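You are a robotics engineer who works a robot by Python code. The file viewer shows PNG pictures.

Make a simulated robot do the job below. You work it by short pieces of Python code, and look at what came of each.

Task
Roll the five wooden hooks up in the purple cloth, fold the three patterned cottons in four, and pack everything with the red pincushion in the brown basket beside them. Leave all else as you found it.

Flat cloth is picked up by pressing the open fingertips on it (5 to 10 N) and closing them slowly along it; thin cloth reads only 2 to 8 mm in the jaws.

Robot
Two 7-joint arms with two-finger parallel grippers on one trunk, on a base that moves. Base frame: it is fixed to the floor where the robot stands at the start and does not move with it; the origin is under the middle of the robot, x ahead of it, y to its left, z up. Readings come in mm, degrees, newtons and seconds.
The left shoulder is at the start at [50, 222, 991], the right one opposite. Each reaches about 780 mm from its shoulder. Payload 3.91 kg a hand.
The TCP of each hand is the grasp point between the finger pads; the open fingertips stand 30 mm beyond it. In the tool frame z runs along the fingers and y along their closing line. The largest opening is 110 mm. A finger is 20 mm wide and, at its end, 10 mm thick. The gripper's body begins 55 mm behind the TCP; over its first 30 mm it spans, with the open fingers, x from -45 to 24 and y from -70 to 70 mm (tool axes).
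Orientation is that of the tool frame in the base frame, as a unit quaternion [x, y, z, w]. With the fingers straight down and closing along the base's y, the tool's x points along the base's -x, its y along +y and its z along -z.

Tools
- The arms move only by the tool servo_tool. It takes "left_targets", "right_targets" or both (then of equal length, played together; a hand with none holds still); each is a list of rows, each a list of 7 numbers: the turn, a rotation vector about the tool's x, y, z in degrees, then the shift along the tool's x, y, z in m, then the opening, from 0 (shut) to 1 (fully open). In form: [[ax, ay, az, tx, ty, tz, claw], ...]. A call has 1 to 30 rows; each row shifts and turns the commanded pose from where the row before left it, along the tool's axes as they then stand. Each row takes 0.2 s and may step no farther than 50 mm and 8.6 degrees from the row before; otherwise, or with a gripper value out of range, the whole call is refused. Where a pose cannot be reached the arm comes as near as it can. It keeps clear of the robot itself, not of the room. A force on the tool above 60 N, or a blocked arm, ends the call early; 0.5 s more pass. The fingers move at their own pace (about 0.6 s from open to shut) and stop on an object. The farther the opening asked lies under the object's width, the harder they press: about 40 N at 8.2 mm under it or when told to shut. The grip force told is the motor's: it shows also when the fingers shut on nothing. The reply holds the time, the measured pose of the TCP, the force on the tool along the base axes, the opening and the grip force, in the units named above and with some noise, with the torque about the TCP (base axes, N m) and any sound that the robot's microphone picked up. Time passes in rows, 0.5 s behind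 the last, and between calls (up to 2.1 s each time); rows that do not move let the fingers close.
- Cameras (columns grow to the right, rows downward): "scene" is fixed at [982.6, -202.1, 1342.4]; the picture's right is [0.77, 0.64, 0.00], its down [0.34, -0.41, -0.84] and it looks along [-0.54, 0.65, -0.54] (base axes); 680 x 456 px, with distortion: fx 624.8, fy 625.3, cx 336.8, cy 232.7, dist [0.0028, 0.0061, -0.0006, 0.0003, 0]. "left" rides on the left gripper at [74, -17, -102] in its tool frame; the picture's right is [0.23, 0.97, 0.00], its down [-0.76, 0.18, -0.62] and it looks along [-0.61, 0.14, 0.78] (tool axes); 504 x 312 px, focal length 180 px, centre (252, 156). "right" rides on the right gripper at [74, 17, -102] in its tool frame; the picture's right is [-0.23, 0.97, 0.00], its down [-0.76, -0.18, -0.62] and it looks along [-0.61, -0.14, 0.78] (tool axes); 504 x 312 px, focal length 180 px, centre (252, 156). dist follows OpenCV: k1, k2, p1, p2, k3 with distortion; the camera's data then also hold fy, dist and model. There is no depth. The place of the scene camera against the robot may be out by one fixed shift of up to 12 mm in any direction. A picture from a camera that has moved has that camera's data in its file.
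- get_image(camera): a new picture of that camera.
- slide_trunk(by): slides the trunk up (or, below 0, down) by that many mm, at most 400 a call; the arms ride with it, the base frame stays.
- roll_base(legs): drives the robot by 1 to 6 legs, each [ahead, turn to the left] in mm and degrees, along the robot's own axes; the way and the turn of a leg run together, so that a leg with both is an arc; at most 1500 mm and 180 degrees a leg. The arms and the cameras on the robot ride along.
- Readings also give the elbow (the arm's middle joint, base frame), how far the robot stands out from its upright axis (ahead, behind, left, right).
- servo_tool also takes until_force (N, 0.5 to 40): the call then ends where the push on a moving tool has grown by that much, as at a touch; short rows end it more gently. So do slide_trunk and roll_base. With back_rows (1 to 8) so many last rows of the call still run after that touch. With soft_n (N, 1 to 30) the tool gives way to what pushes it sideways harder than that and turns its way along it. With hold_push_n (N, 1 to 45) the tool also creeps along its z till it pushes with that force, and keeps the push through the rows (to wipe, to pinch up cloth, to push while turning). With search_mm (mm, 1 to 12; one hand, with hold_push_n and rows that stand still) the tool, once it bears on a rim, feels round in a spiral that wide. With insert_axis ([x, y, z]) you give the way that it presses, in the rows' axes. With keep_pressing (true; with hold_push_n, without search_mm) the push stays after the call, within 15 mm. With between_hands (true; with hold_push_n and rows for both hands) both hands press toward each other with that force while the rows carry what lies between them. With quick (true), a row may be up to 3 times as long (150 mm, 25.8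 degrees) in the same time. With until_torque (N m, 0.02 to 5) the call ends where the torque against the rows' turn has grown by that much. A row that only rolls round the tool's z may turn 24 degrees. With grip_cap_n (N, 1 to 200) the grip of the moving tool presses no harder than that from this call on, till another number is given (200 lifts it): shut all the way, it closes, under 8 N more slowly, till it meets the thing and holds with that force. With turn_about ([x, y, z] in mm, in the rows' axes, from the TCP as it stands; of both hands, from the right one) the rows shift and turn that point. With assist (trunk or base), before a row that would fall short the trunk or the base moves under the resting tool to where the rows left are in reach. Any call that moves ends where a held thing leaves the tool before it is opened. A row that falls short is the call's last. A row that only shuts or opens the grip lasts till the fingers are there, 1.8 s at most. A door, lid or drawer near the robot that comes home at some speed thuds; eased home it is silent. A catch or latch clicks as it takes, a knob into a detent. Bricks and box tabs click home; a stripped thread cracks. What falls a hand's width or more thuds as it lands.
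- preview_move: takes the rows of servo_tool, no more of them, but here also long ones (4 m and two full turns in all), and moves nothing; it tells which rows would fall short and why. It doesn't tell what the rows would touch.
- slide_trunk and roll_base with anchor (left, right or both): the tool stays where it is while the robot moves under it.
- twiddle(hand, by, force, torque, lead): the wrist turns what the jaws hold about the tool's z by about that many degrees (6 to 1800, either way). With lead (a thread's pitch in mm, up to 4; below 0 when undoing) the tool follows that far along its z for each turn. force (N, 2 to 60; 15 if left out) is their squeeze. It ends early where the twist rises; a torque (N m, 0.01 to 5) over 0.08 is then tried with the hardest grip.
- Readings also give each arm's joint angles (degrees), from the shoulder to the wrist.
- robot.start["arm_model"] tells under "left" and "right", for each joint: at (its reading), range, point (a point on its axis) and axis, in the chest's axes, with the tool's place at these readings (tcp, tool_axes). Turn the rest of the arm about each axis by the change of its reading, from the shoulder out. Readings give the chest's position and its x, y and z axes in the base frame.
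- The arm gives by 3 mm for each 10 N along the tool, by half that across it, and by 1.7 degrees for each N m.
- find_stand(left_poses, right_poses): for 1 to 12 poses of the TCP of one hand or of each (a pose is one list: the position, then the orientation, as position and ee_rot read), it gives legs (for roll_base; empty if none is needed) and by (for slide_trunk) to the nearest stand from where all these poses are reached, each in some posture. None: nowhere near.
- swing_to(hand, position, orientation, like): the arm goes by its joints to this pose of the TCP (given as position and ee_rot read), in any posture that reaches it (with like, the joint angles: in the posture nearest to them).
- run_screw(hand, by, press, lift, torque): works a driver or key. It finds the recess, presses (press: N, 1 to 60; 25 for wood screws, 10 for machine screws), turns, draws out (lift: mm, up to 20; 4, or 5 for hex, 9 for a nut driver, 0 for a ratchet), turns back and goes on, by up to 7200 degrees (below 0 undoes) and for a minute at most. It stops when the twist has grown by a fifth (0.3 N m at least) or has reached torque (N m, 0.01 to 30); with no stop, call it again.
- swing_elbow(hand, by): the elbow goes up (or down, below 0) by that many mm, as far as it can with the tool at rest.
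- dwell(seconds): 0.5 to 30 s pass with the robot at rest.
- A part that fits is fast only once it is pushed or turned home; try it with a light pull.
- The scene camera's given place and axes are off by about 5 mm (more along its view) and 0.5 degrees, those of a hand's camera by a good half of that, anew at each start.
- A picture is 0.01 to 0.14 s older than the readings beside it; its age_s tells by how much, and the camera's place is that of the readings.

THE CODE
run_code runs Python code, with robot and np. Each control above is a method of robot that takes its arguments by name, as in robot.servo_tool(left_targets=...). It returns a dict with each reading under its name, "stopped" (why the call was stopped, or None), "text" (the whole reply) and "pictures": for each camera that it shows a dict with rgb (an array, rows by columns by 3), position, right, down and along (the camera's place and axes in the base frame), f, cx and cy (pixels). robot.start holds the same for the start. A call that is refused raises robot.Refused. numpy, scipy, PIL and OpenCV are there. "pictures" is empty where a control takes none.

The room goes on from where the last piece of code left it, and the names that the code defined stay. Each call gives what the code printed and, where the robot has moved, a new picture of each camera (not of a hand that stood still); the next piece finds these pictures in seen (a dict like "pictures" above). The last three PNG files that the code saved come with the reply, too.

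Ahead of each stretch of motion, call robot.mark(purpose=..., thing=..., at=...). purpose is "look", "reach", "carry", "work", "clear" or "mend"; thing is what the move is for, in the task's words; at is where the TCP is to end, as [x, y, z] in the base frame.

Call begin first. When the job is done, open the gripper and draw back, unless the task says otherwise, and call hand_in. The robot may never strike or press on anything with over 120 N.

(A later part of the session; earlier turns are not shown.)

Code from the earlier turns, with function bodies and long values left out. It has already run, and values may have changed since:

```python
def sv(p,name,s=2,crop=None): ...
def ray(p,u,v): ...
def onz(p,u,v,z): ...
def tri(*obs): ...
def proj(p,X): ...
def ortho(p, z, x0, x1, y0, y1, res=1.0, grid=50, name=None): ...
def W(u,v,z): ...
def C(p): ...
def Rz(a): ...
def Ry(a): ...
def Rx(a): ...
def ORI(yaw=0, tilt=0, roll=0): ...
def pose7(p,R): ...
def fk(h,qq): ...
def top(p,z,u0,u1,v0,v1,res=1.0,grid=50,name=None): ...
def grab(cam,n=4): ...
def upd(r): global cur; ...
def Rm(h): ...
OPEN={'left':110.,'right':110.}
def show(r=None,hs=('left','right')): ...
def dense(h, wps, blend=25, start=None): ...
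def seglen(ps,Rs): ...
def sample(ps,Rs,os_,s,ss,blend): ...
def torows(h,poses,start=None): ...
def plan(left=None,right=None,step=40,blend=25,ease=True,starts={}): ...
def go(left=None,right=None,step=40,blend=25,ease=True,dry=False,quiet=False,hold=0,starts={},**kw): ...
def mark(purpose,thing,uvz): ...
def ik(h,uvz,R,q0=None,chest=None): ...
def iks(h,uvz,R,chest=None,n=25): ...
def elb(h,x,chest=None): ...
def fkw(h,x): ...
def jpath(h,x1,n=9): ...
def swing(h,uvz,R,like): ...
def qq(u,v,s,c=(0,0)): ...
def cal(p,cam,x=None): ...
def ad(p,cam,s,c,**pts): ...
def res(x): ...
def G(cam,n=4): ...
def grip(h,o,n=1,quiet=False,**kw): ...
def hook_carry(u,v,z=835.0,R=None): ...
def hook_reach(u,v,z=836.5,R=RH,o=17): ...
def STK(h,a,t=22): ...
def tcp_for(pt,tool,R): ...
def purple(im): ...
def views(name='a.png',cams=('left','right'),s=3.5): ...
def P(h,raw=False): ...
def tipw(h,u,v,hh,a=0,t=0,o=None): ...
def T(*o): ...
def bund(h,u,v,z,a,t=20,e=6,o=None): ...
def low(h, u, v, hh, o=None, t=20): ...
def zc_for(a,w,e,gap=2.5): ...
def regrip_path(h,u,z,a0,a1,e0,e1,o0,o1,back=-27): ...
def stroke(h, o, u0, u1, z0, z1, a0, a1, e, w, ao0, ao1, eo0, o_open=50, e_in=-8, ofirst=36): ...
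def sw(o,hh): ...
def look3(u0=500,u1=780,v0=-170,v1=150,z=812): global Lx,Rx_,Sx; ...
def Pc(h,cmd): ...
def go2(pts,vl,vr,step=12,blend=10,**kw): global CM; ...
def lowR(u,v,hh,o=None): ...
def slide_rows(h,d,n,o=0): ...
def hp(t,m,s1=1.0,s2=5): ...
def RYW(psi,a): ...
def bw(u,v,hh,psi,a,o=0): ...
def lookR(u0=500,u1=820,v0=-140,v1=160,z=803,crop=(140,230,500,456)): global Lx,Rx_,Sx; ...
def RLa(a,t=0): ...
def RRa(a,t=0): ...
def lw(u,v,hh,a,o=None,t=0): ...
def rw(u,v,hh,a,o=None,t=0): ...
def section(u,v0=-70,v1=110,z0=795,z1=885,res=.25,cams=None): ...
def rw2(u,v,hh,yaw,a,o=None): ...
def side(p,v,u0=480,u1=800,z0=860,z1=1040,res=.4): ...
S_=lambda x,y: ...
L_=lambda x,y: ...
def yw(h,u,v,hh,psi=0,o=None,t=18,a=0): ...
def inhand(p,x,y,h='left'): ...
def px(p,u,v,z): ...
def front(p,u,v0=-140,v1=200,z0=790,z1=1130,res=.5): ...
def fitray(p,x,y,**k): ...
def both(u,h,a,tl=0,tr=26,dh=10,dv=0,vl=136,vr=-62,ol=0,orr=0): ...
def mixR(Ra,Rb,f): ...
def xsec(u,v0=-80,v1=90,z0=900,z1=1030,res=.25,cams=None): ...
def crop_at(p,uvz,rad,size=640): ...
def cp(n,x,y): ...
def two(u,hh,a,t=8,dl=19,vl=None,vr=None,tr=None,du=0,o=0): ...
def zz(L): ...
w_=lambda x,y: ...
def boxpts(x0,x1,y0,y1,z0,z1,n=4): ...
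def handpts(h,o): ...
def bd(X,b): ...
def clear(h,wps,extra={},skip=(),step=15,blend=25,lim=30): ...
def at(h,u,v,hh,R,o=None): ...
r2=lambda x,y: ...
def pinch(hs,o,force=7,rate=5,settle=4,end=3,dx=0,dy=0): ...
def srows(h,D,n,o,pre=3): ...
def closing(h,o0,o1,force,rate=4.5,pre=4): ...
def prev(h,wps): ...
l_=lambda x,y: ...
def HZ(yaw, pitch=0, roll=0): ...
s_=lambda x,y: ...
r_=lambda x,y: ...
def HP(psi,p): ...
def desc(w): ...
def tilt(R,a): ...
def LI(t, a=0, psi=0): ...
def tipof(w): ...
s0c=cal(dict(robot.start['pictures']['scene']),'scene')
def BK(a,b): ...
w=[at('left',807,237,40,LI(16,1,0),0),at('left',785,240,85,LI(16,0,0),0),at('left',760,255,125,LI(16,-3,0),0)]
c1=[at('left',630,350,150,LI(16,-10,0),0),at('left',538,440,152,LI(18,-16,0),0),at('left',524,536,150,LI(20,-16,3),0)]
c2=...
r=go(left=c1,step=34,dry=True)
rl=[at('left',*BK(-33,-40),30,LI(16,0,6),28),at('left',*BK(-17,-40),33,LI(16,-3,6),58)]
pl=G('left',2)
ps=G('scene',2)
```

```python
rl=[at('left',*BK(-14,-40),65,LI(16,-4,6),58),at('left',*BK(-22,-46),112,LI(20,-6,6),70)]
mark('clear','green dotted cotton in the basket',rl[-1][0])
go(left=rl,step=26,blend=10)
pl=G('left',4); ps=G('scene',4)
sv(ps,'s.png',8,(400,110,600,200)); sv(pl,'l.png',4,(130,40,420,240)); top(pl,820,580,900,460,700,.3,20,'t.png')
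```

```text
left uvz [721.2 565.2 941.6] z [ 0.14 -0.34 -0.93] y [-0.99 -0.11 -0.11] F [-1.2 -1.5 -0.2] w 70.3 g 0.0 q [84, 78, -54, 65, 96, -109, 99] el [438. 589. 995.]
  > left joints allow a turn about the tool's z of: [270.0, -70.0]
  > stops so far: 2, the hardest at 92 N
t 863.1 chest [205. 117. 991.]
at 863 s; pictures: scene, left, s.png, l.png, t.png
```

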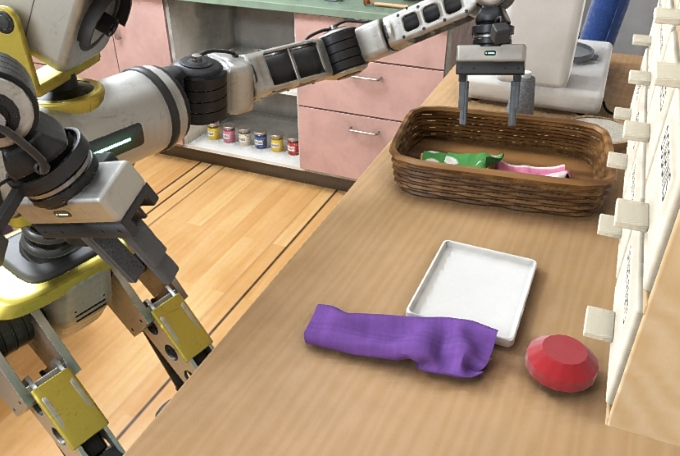

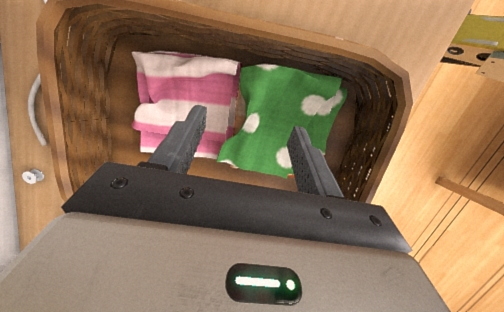

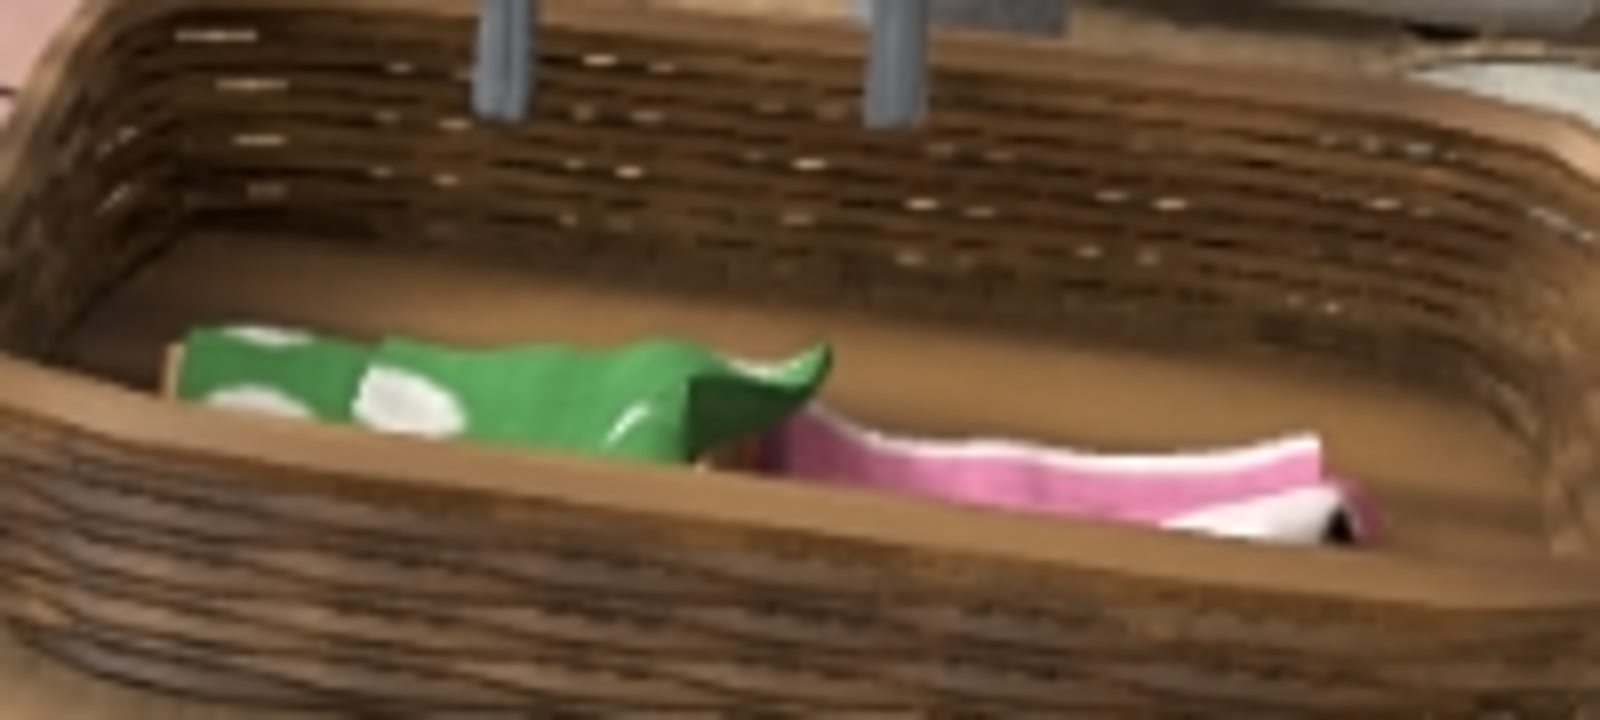

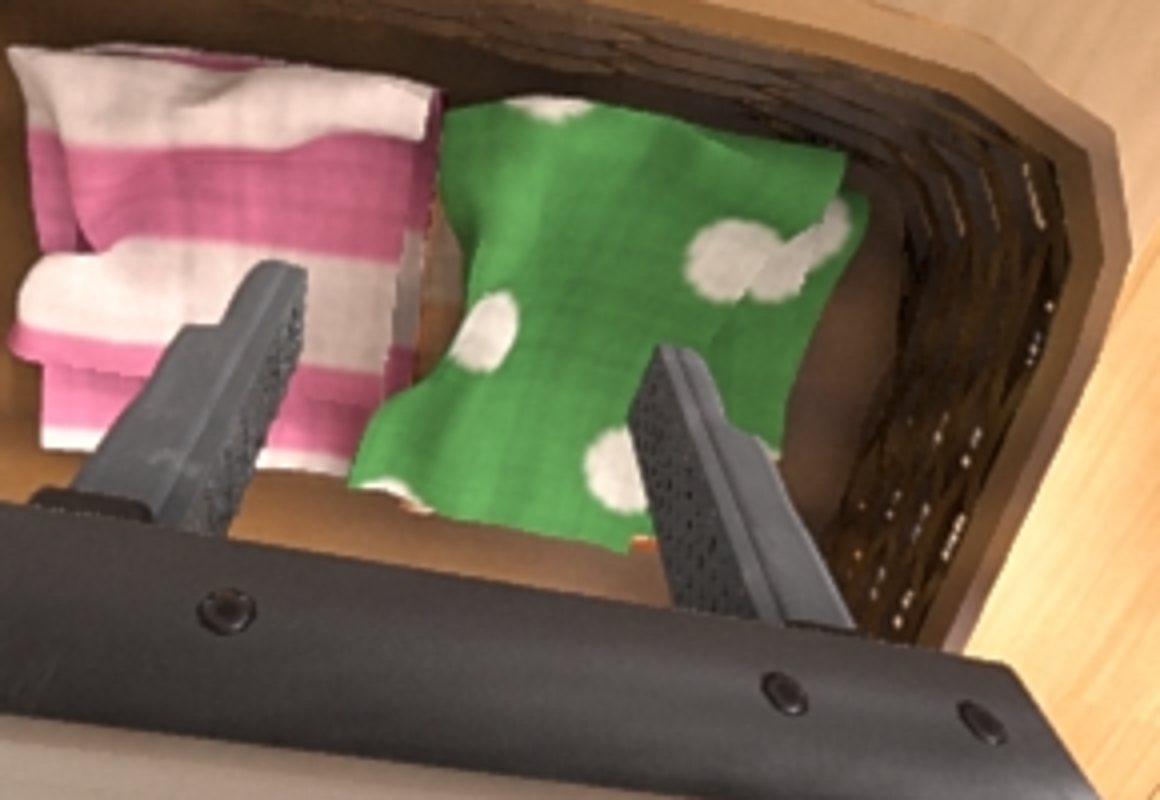

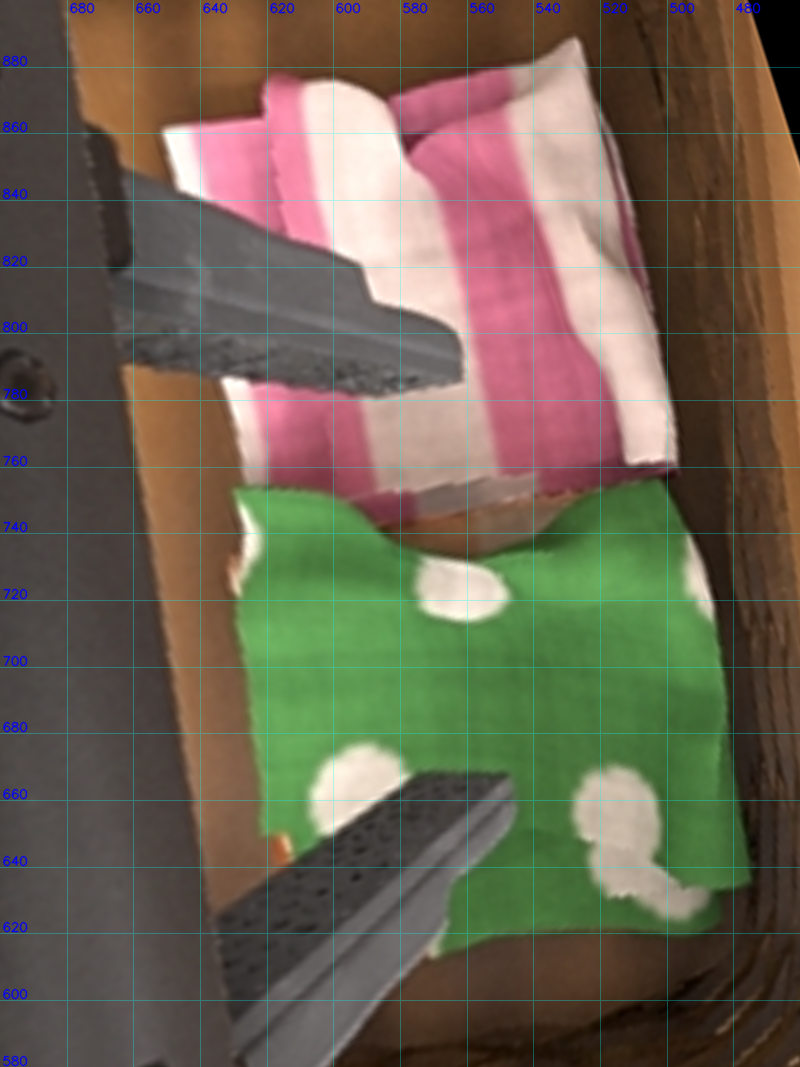

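```python
h1=[at('left',715,400,118,LI(14,-8,-25),85),at('left',700,200,105,LI(6,-8,-70),100),at('left',695,95,75,LI(0,-3,-90),100)]
r=go(left=h1,step=38,dry=True)
if 'short' not in r['text']:
    mark('reach','purple roll with the five hooks',h1[-1][0])
    go(left=h1,step=38)
    pl=G('left',4); ps=G('scene',4)
    sv(ps,'s.png',6,(290,240,530,400)); sv(pl,'l.png',3); top(pl,815,580,870,10,190,.3,20,'t.png')
```

```text
15 rows: every row is in reach
left uvz [694.4  96.4 903.5] z [ 0.   -0.05 -1.  ] y [-0.    1.   -0.05] F [-2.  -0.8 -0.1] w 98.6 g 0.0 q [96, 24, -79, 84, 95, -101, 73] el [ 594.  367. 1022.]
  > left joints allow a turn about the tool's z of: [240.0, -100.0]
  > stops so far: 2, the hardest at 92 N
t 866.7 chest [205. 117. 990.]
at 867 s; pictures: scene, left, s.png, l.png, t.png
```

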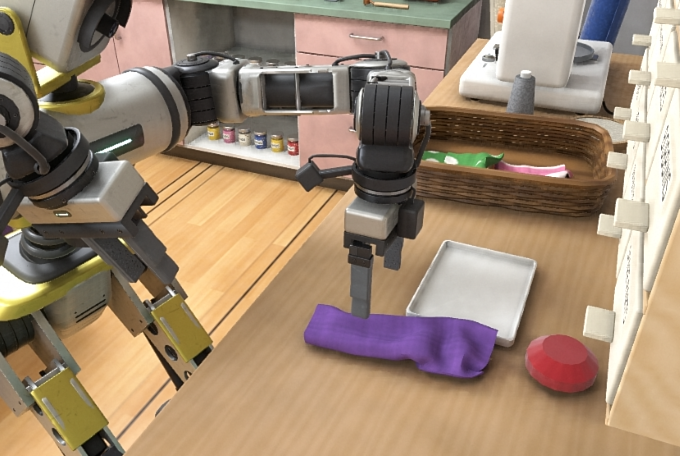

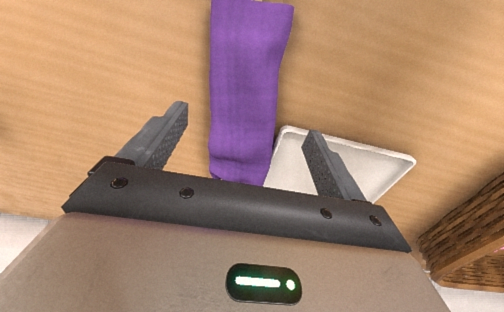

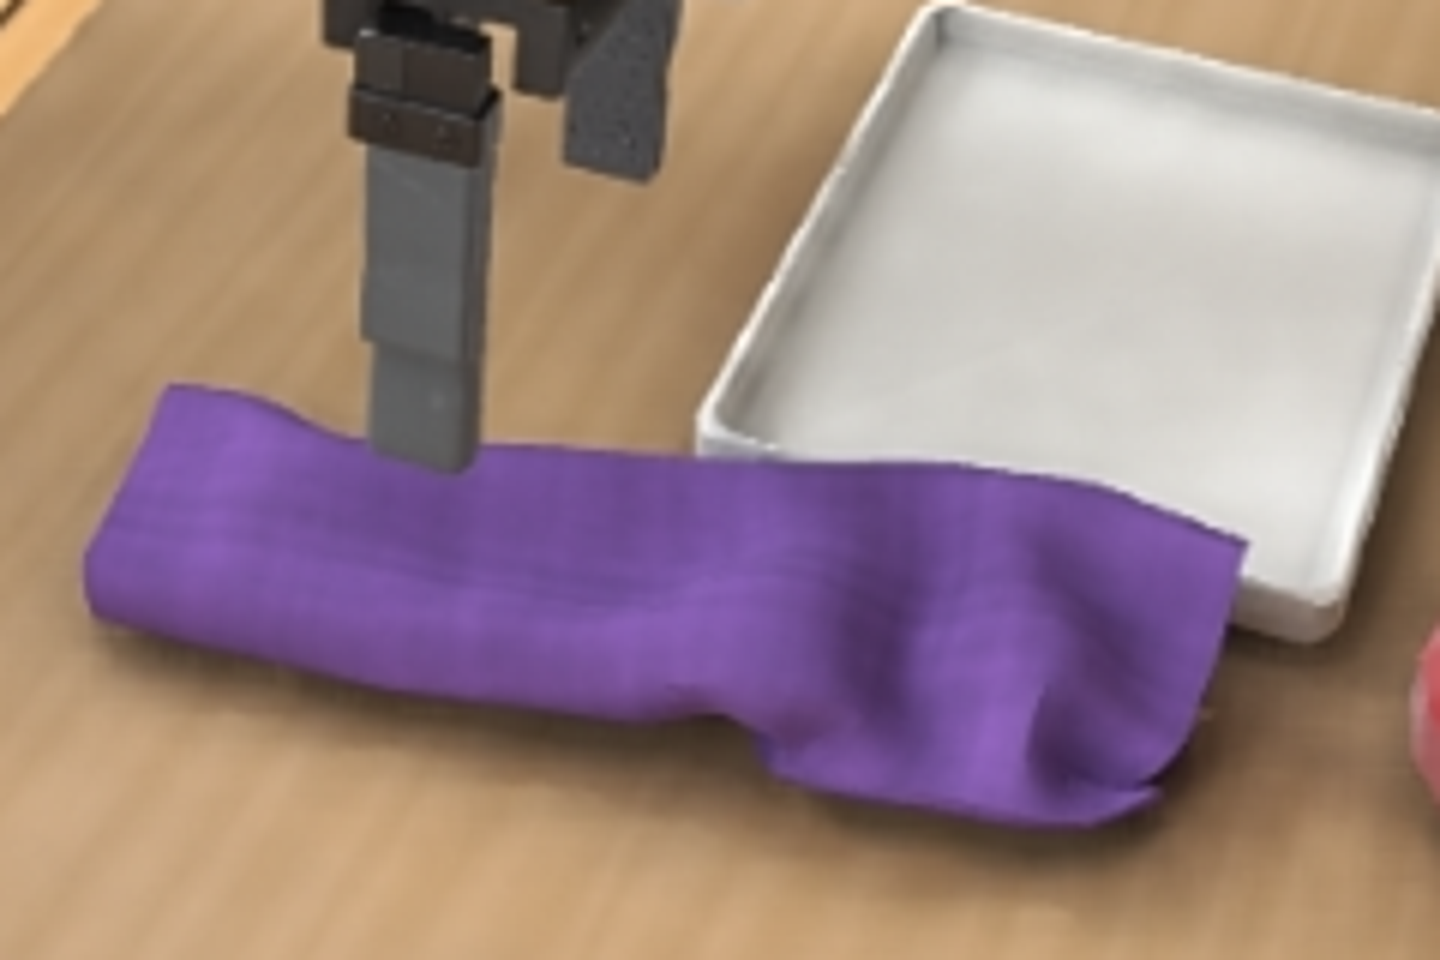

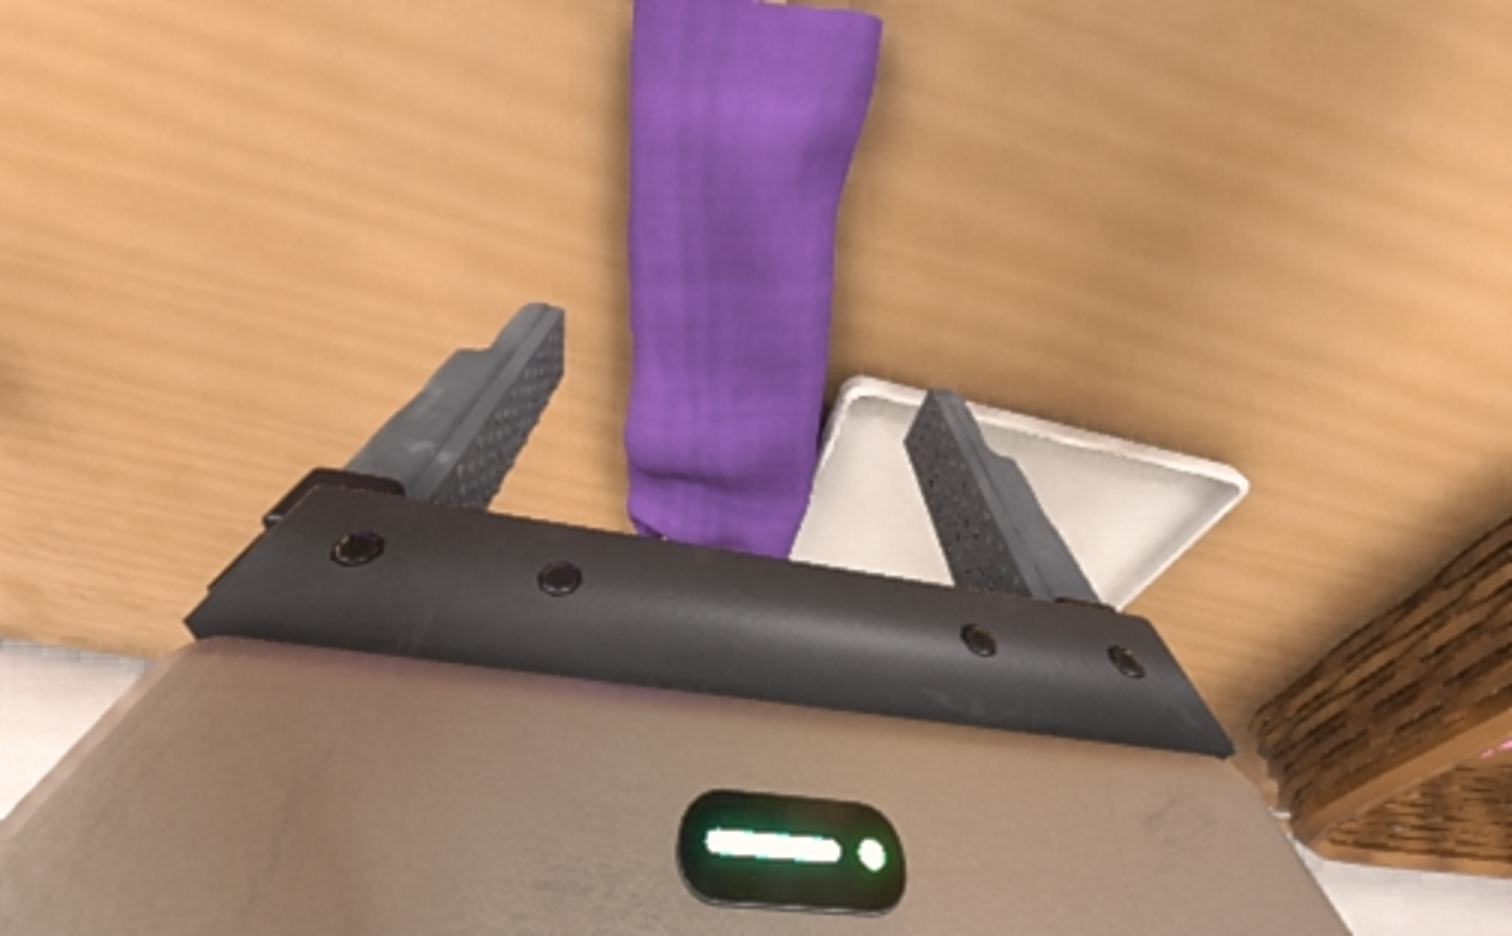

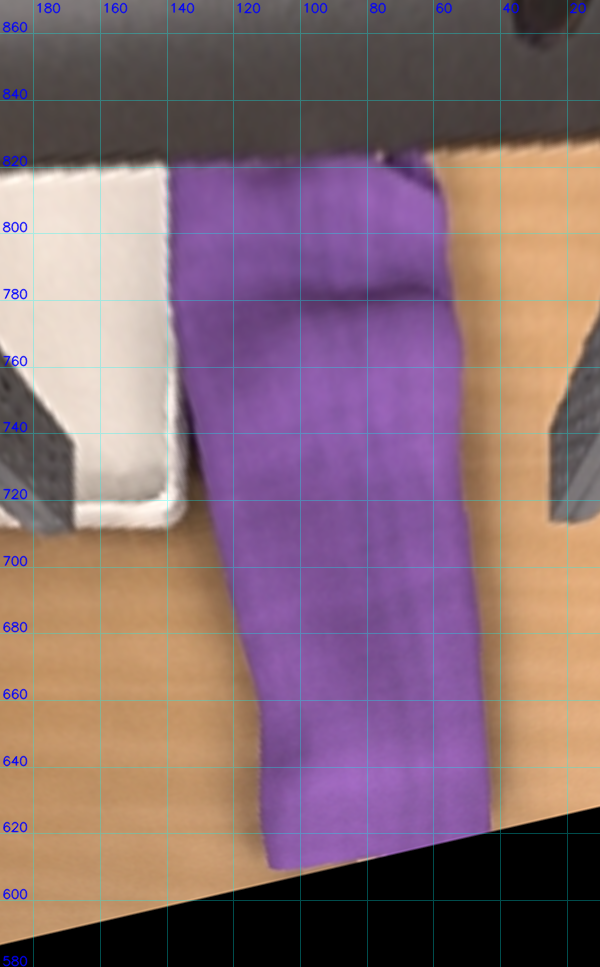

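```python
RR0=LI(0,0,-84)
w=[at('left',699,87,40,RR0,94),at('left',700,87,3,RR0,92)]
clear('left',w,lim=30,extra={'tray':(712,858,135,330,800,816)})
mark('reach','purple roll with the five hooks',w[-1][0])
go(left=w,step=18,blend=8)
pl=G('left',1); sv(pl,'l0.png',2.5)
rows=[[0,0,0,0,0,0,o/110] for o in (84,76,68,60,52,44)]
r=upd(robot.servo_tool(left_targets=rows,grip_cap_n=5)); OPEN['left']=44; show(r,('left',))
pl=G('left',2); ps=G('scene',3)
sv(ps,'s.png',6,(290,240,530,400)); sv(pl,'l.png',2.5)
```

```text
{('fing', 'table'): (3, 5, 6), ('fing', 'tray'): (8, 5, 6)}
left uvz [700.2  87.2 833.8] z [-0. -0. -1.] y [-0.1   0.99 -0.  ] F [0.1 0.2 2. ] w 92.7 g 0.0 q [90, 22, -84, 83, 89, -96, 79] el [597. 355. 993.]
  > left joints allow a turn about the tool's z of: [250.0, -90.0]
  > stops so far: 2, the hardest at 92 N
t 868.4 chest [205. 117. 993.]
left uvz [700.2  87.2 834.5] z [-0. -0. -1.] y [-0.1   0.99 -0.  ] F [-0.1 -0.2  1.9] w 44.2 g 0.1 q [90, 22, -83, 83, 89, -96, 79] el [597. 355. 993.]
  > left joints allow a turn about the tool's z of: [250.0, -90.0]
  > stops so far: 2, the hardest at 92 N
t 876.5 chest [205. 117. 993.]
at 877 s; pictures: scene, left, l0.png, s.png, l.png
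```

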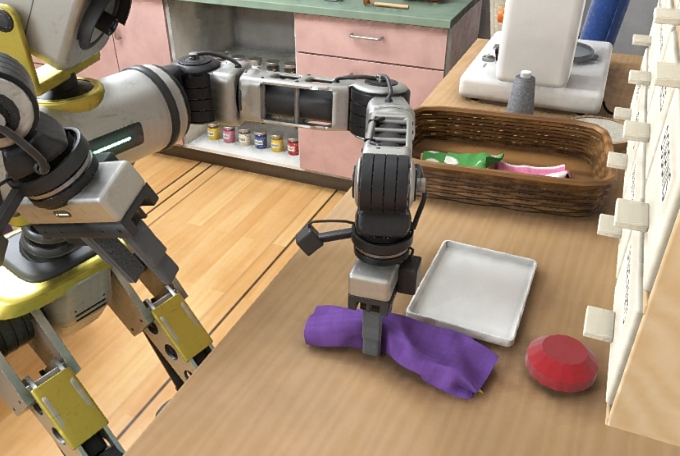

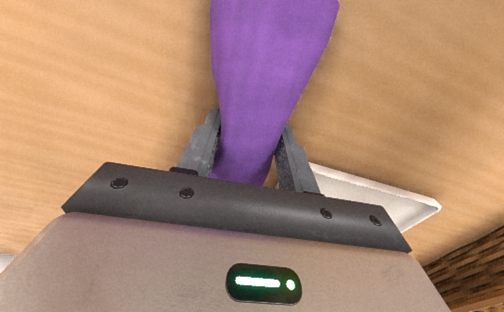

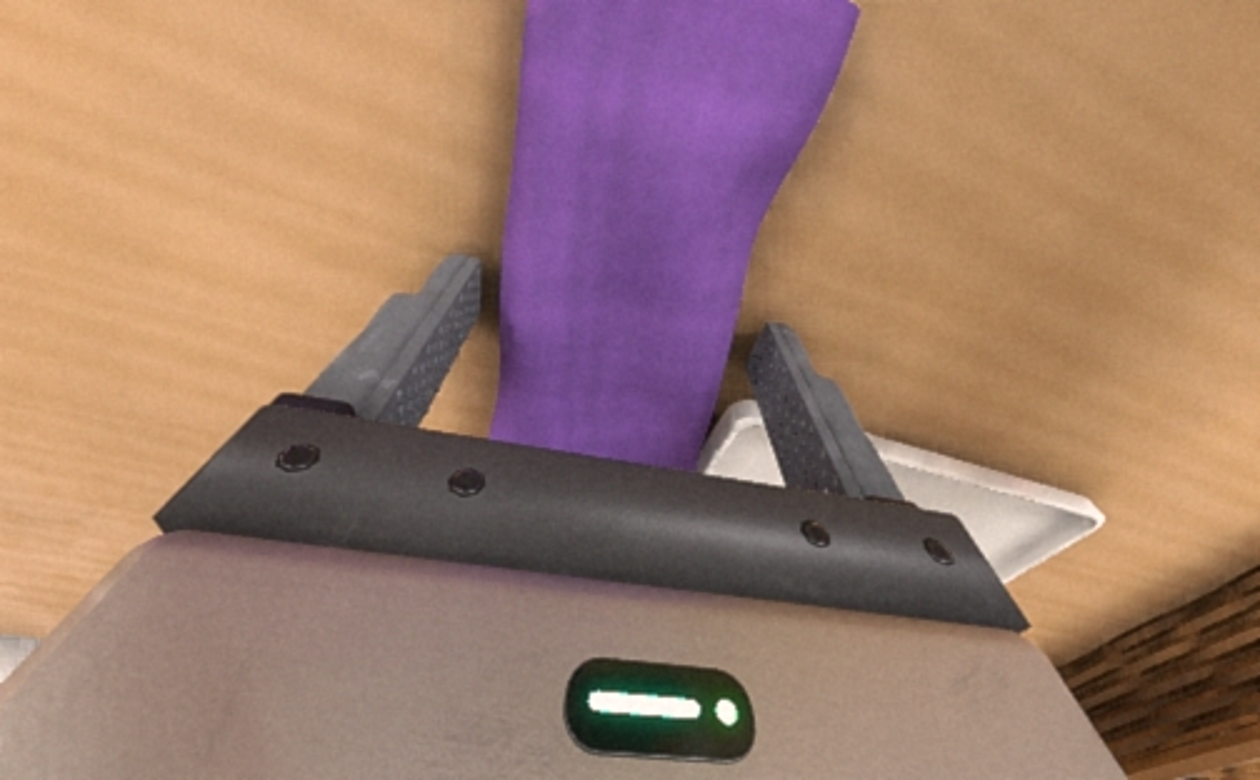

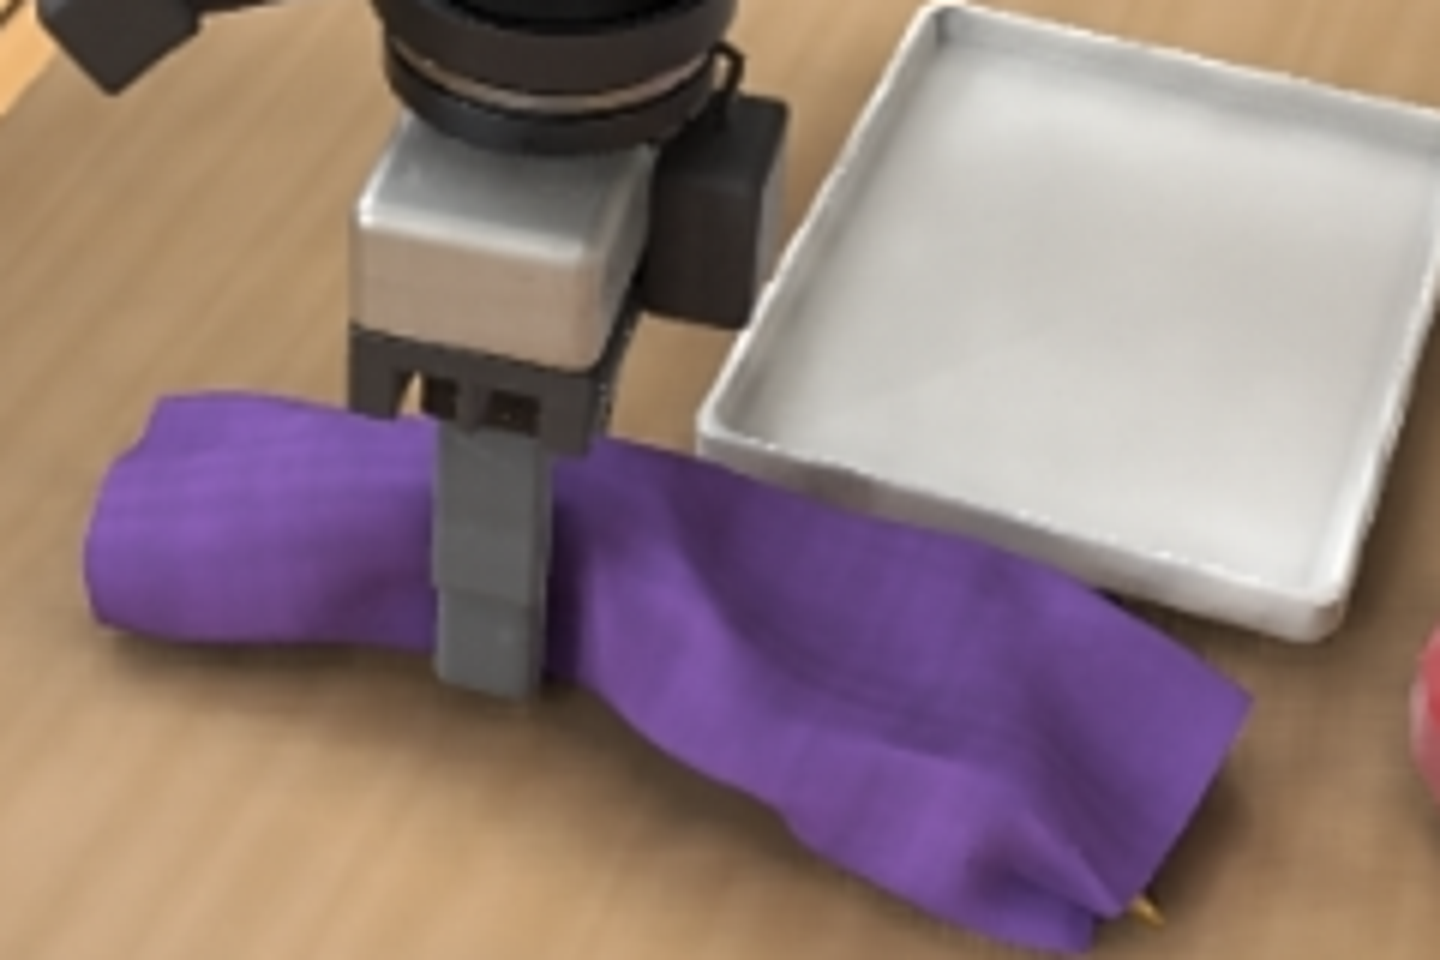

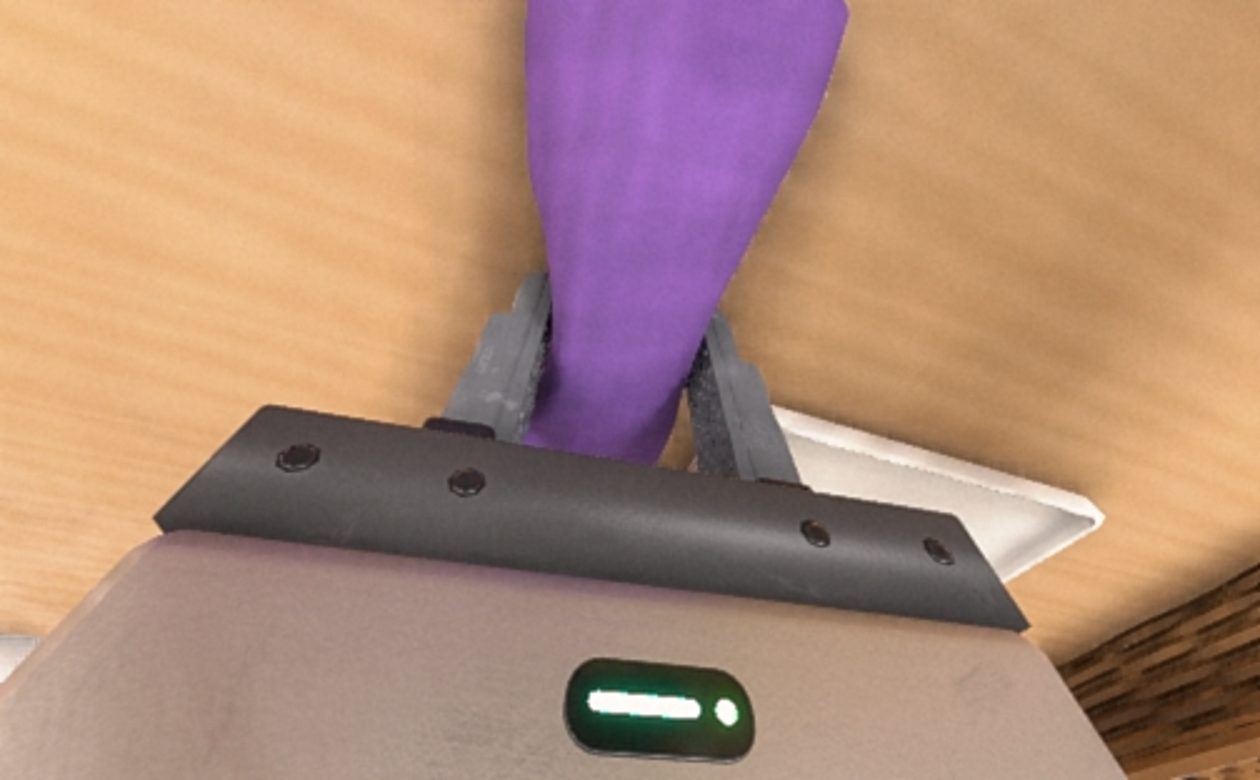

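```python
sv(s0c,'s0.png',6,(390,220,560,370)); top(s0c,808,700,880,120,350,.25,20,'t0.png')
top(ps,810,590,880,0,160,.3,20,'t.png')
print(fitray(ps,*qq(1165,925,6,(290,240)),z=808),fitray(ps,*qq(1135,898,6,(290,240)),z=808))
```

```text
[841.7  43.9 808. ] [835.1  48.3 808. ]
at 877 s; pictures: s0.png, t0.png, t.png
```

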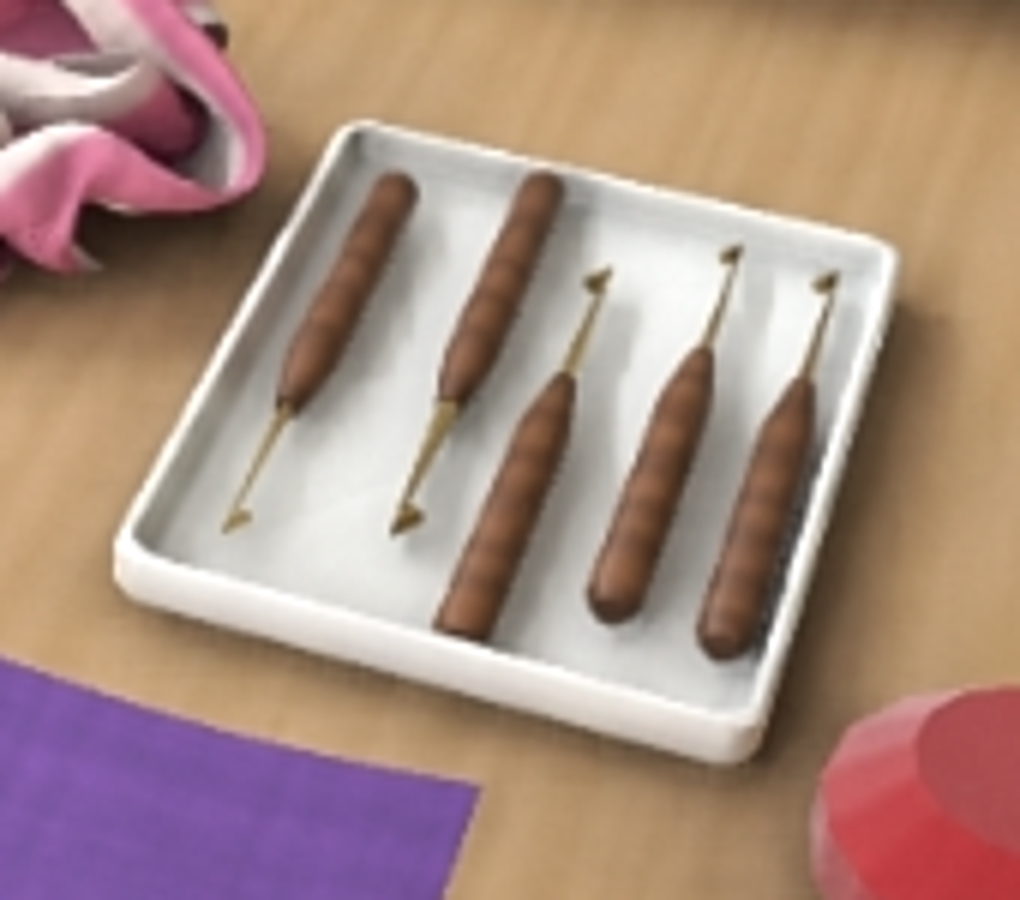

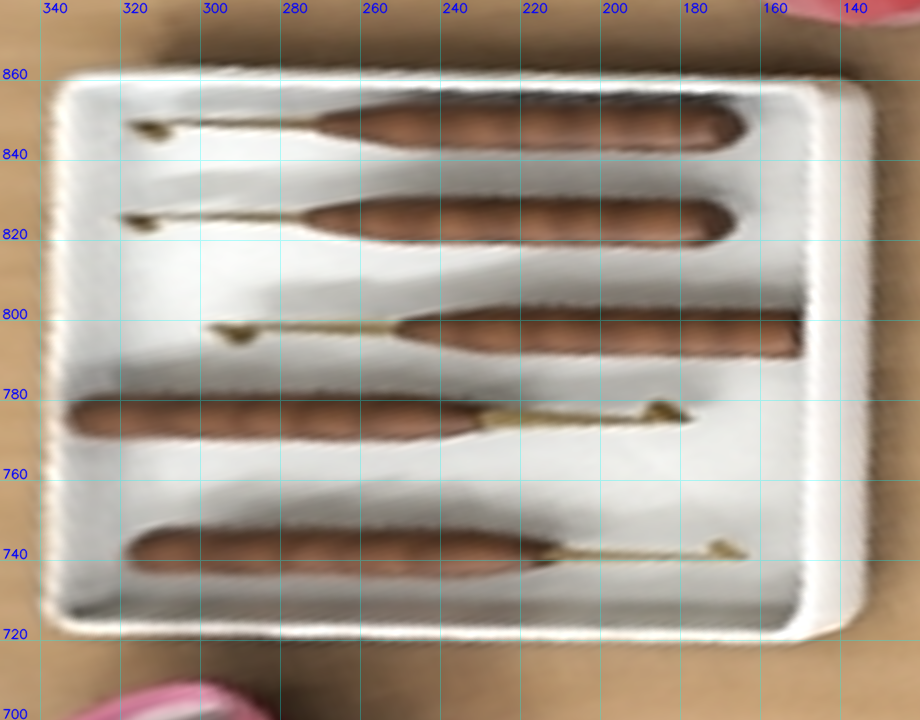

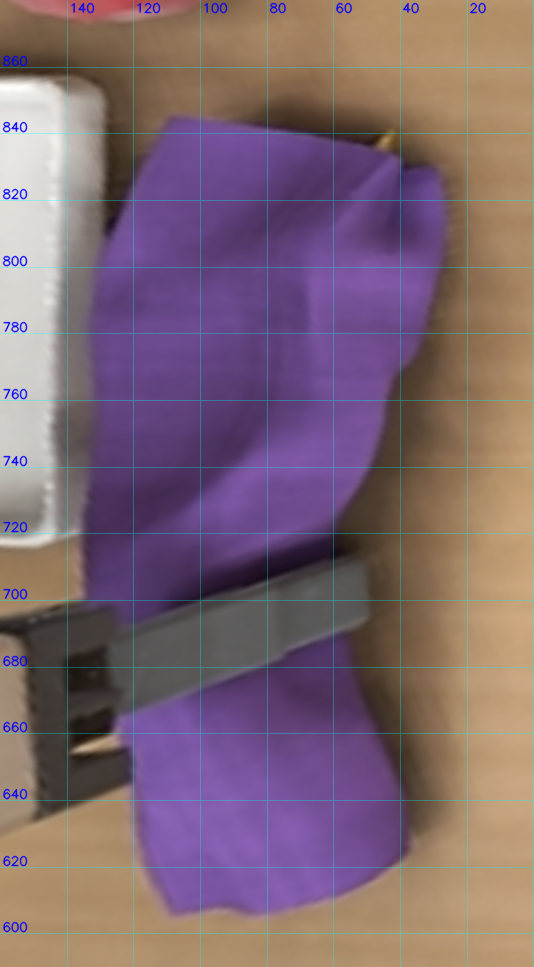

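```python
RR0=LI(0,0,-90)
mark('reach','purple roll with the five hooks, at its middle',at('left',728,82,3,RR0)[0])
w=[at('left',700,84,4,LI(0,0,-86),76),at('left',714,82,5,LI(0,0,-88),76),at('left',728,82,3,RR0,76)]
go(left=w,step=7,blend=0,ease=False,grip_cap_n=200)
pl=G('left',2); ps=G('scene',3)
sv(ps,'s.png',6,(290,240,530,410)); sv(pl,'l.png',2.5)
```

```text
left uvz [727.8  81.7 833.3] z [ 0. -0. -1.] y [-0.  1. -0.] F [-1.9  0.9  1. ] w 76.2 g 0.3 q [90, 19, -84, 74, 88, -96, 67] el [598. 338. 994.]
  > left joints allow a turn about the tool's z of: [230.0, -100.0]
  > stops so far: 2, the hardest at 92 N
t 878.2 chest [205. 117. 993.]
at 878 s; pictures: scene, left, s.png, l.png
```

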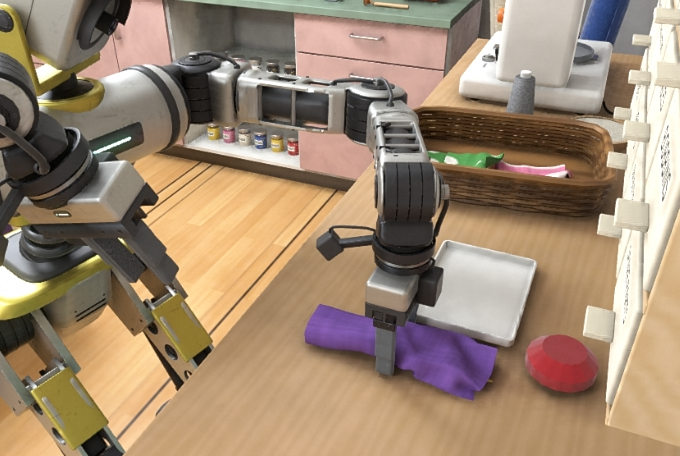

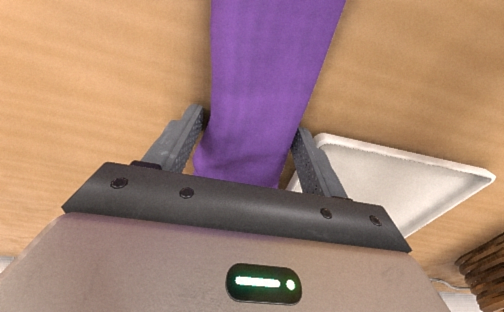

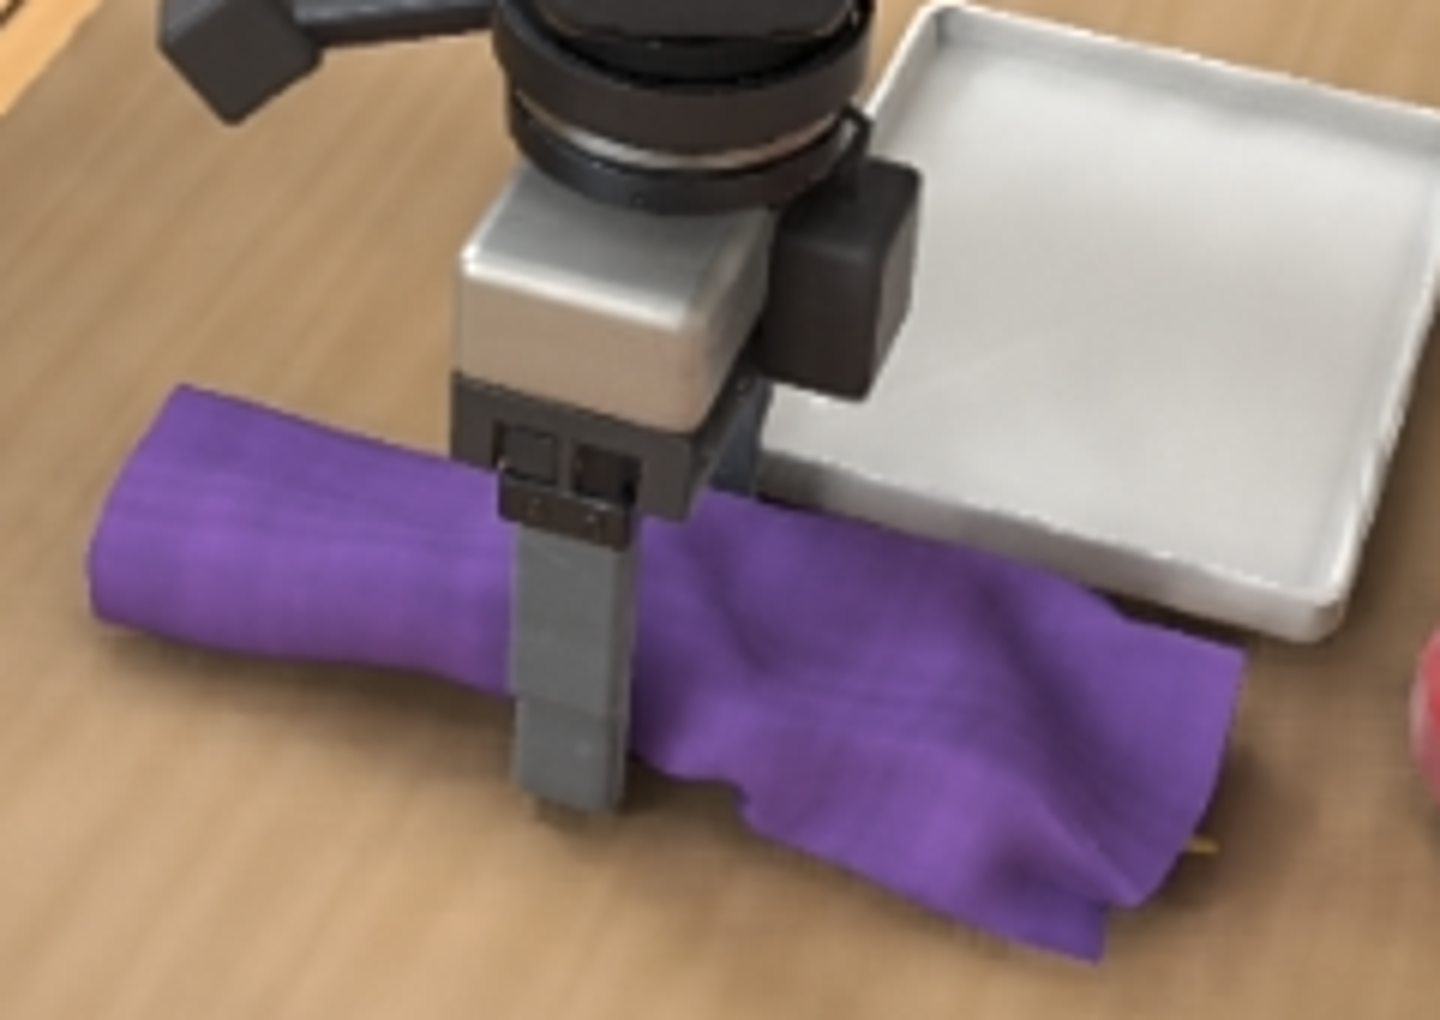

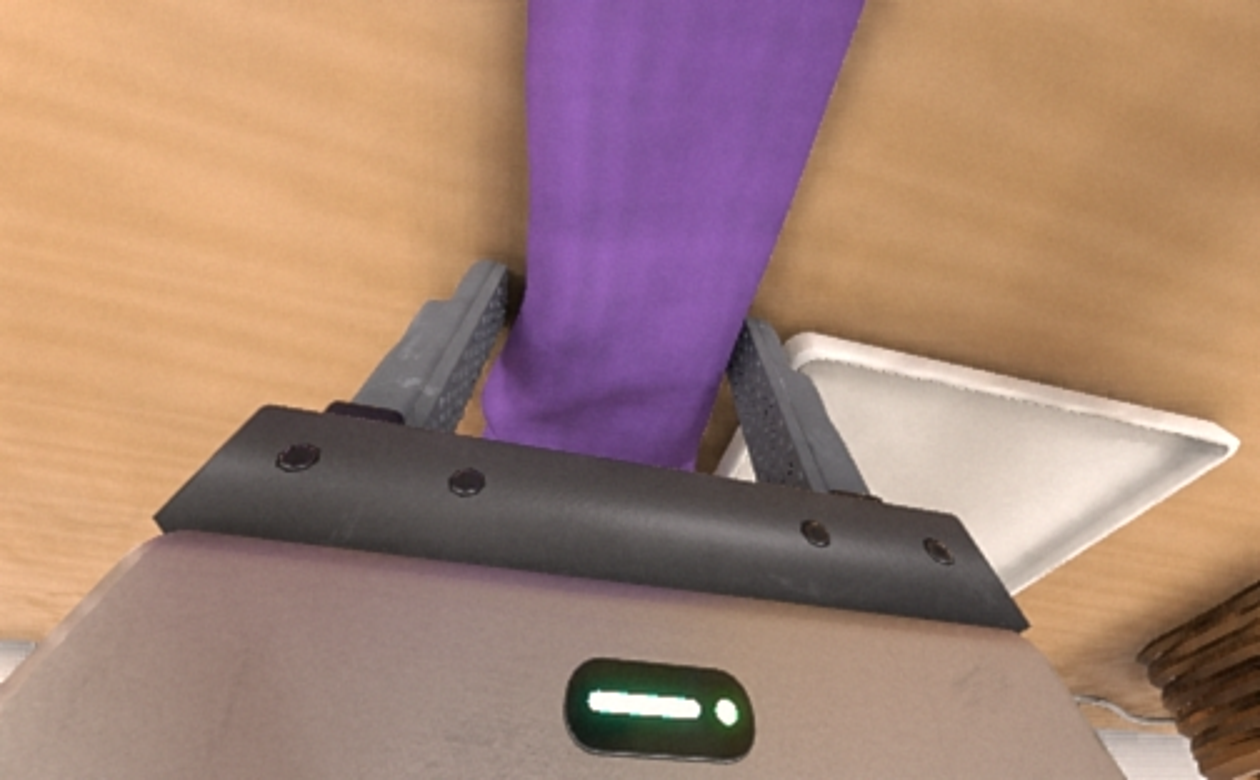

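```python
mark('work','purple roll with the five hooks: grip lightly',C(P('left')))
r=upd(robot.servo_tool(left_targets=[[0,0,0,0,0,0,0.0]]*4,grip_cap_n=5)); OPEN['left']=0; show(r,('left',))
pl=G('left',2); ps=G('scene',3); pr=G('right',2)
sv(ps,'s.png',6,(290,240,530,410)); sv(pl,'l.png',2.5); sv(pr,'r.png',8,(130,70,290,170))
```

```text
left uvz [727.4  81.7 834.1] z [ 0. -0. -1.] y [-0.  1. -0.] F [-1.9  0.6  1. ] w 35.8 g 5.1 q [90, 19, -84, 74, 88, -96, 68] el [598. 338. 994.]
  > left joints allow a turn about the tool's z of: [230.0, -100.0]
  > stops so far: 2, the hardest at 92 N
t 881.9 chest [205. 117. 993.]
at 882 s; pictures: scene, left, s.png, l.png, r.png
```

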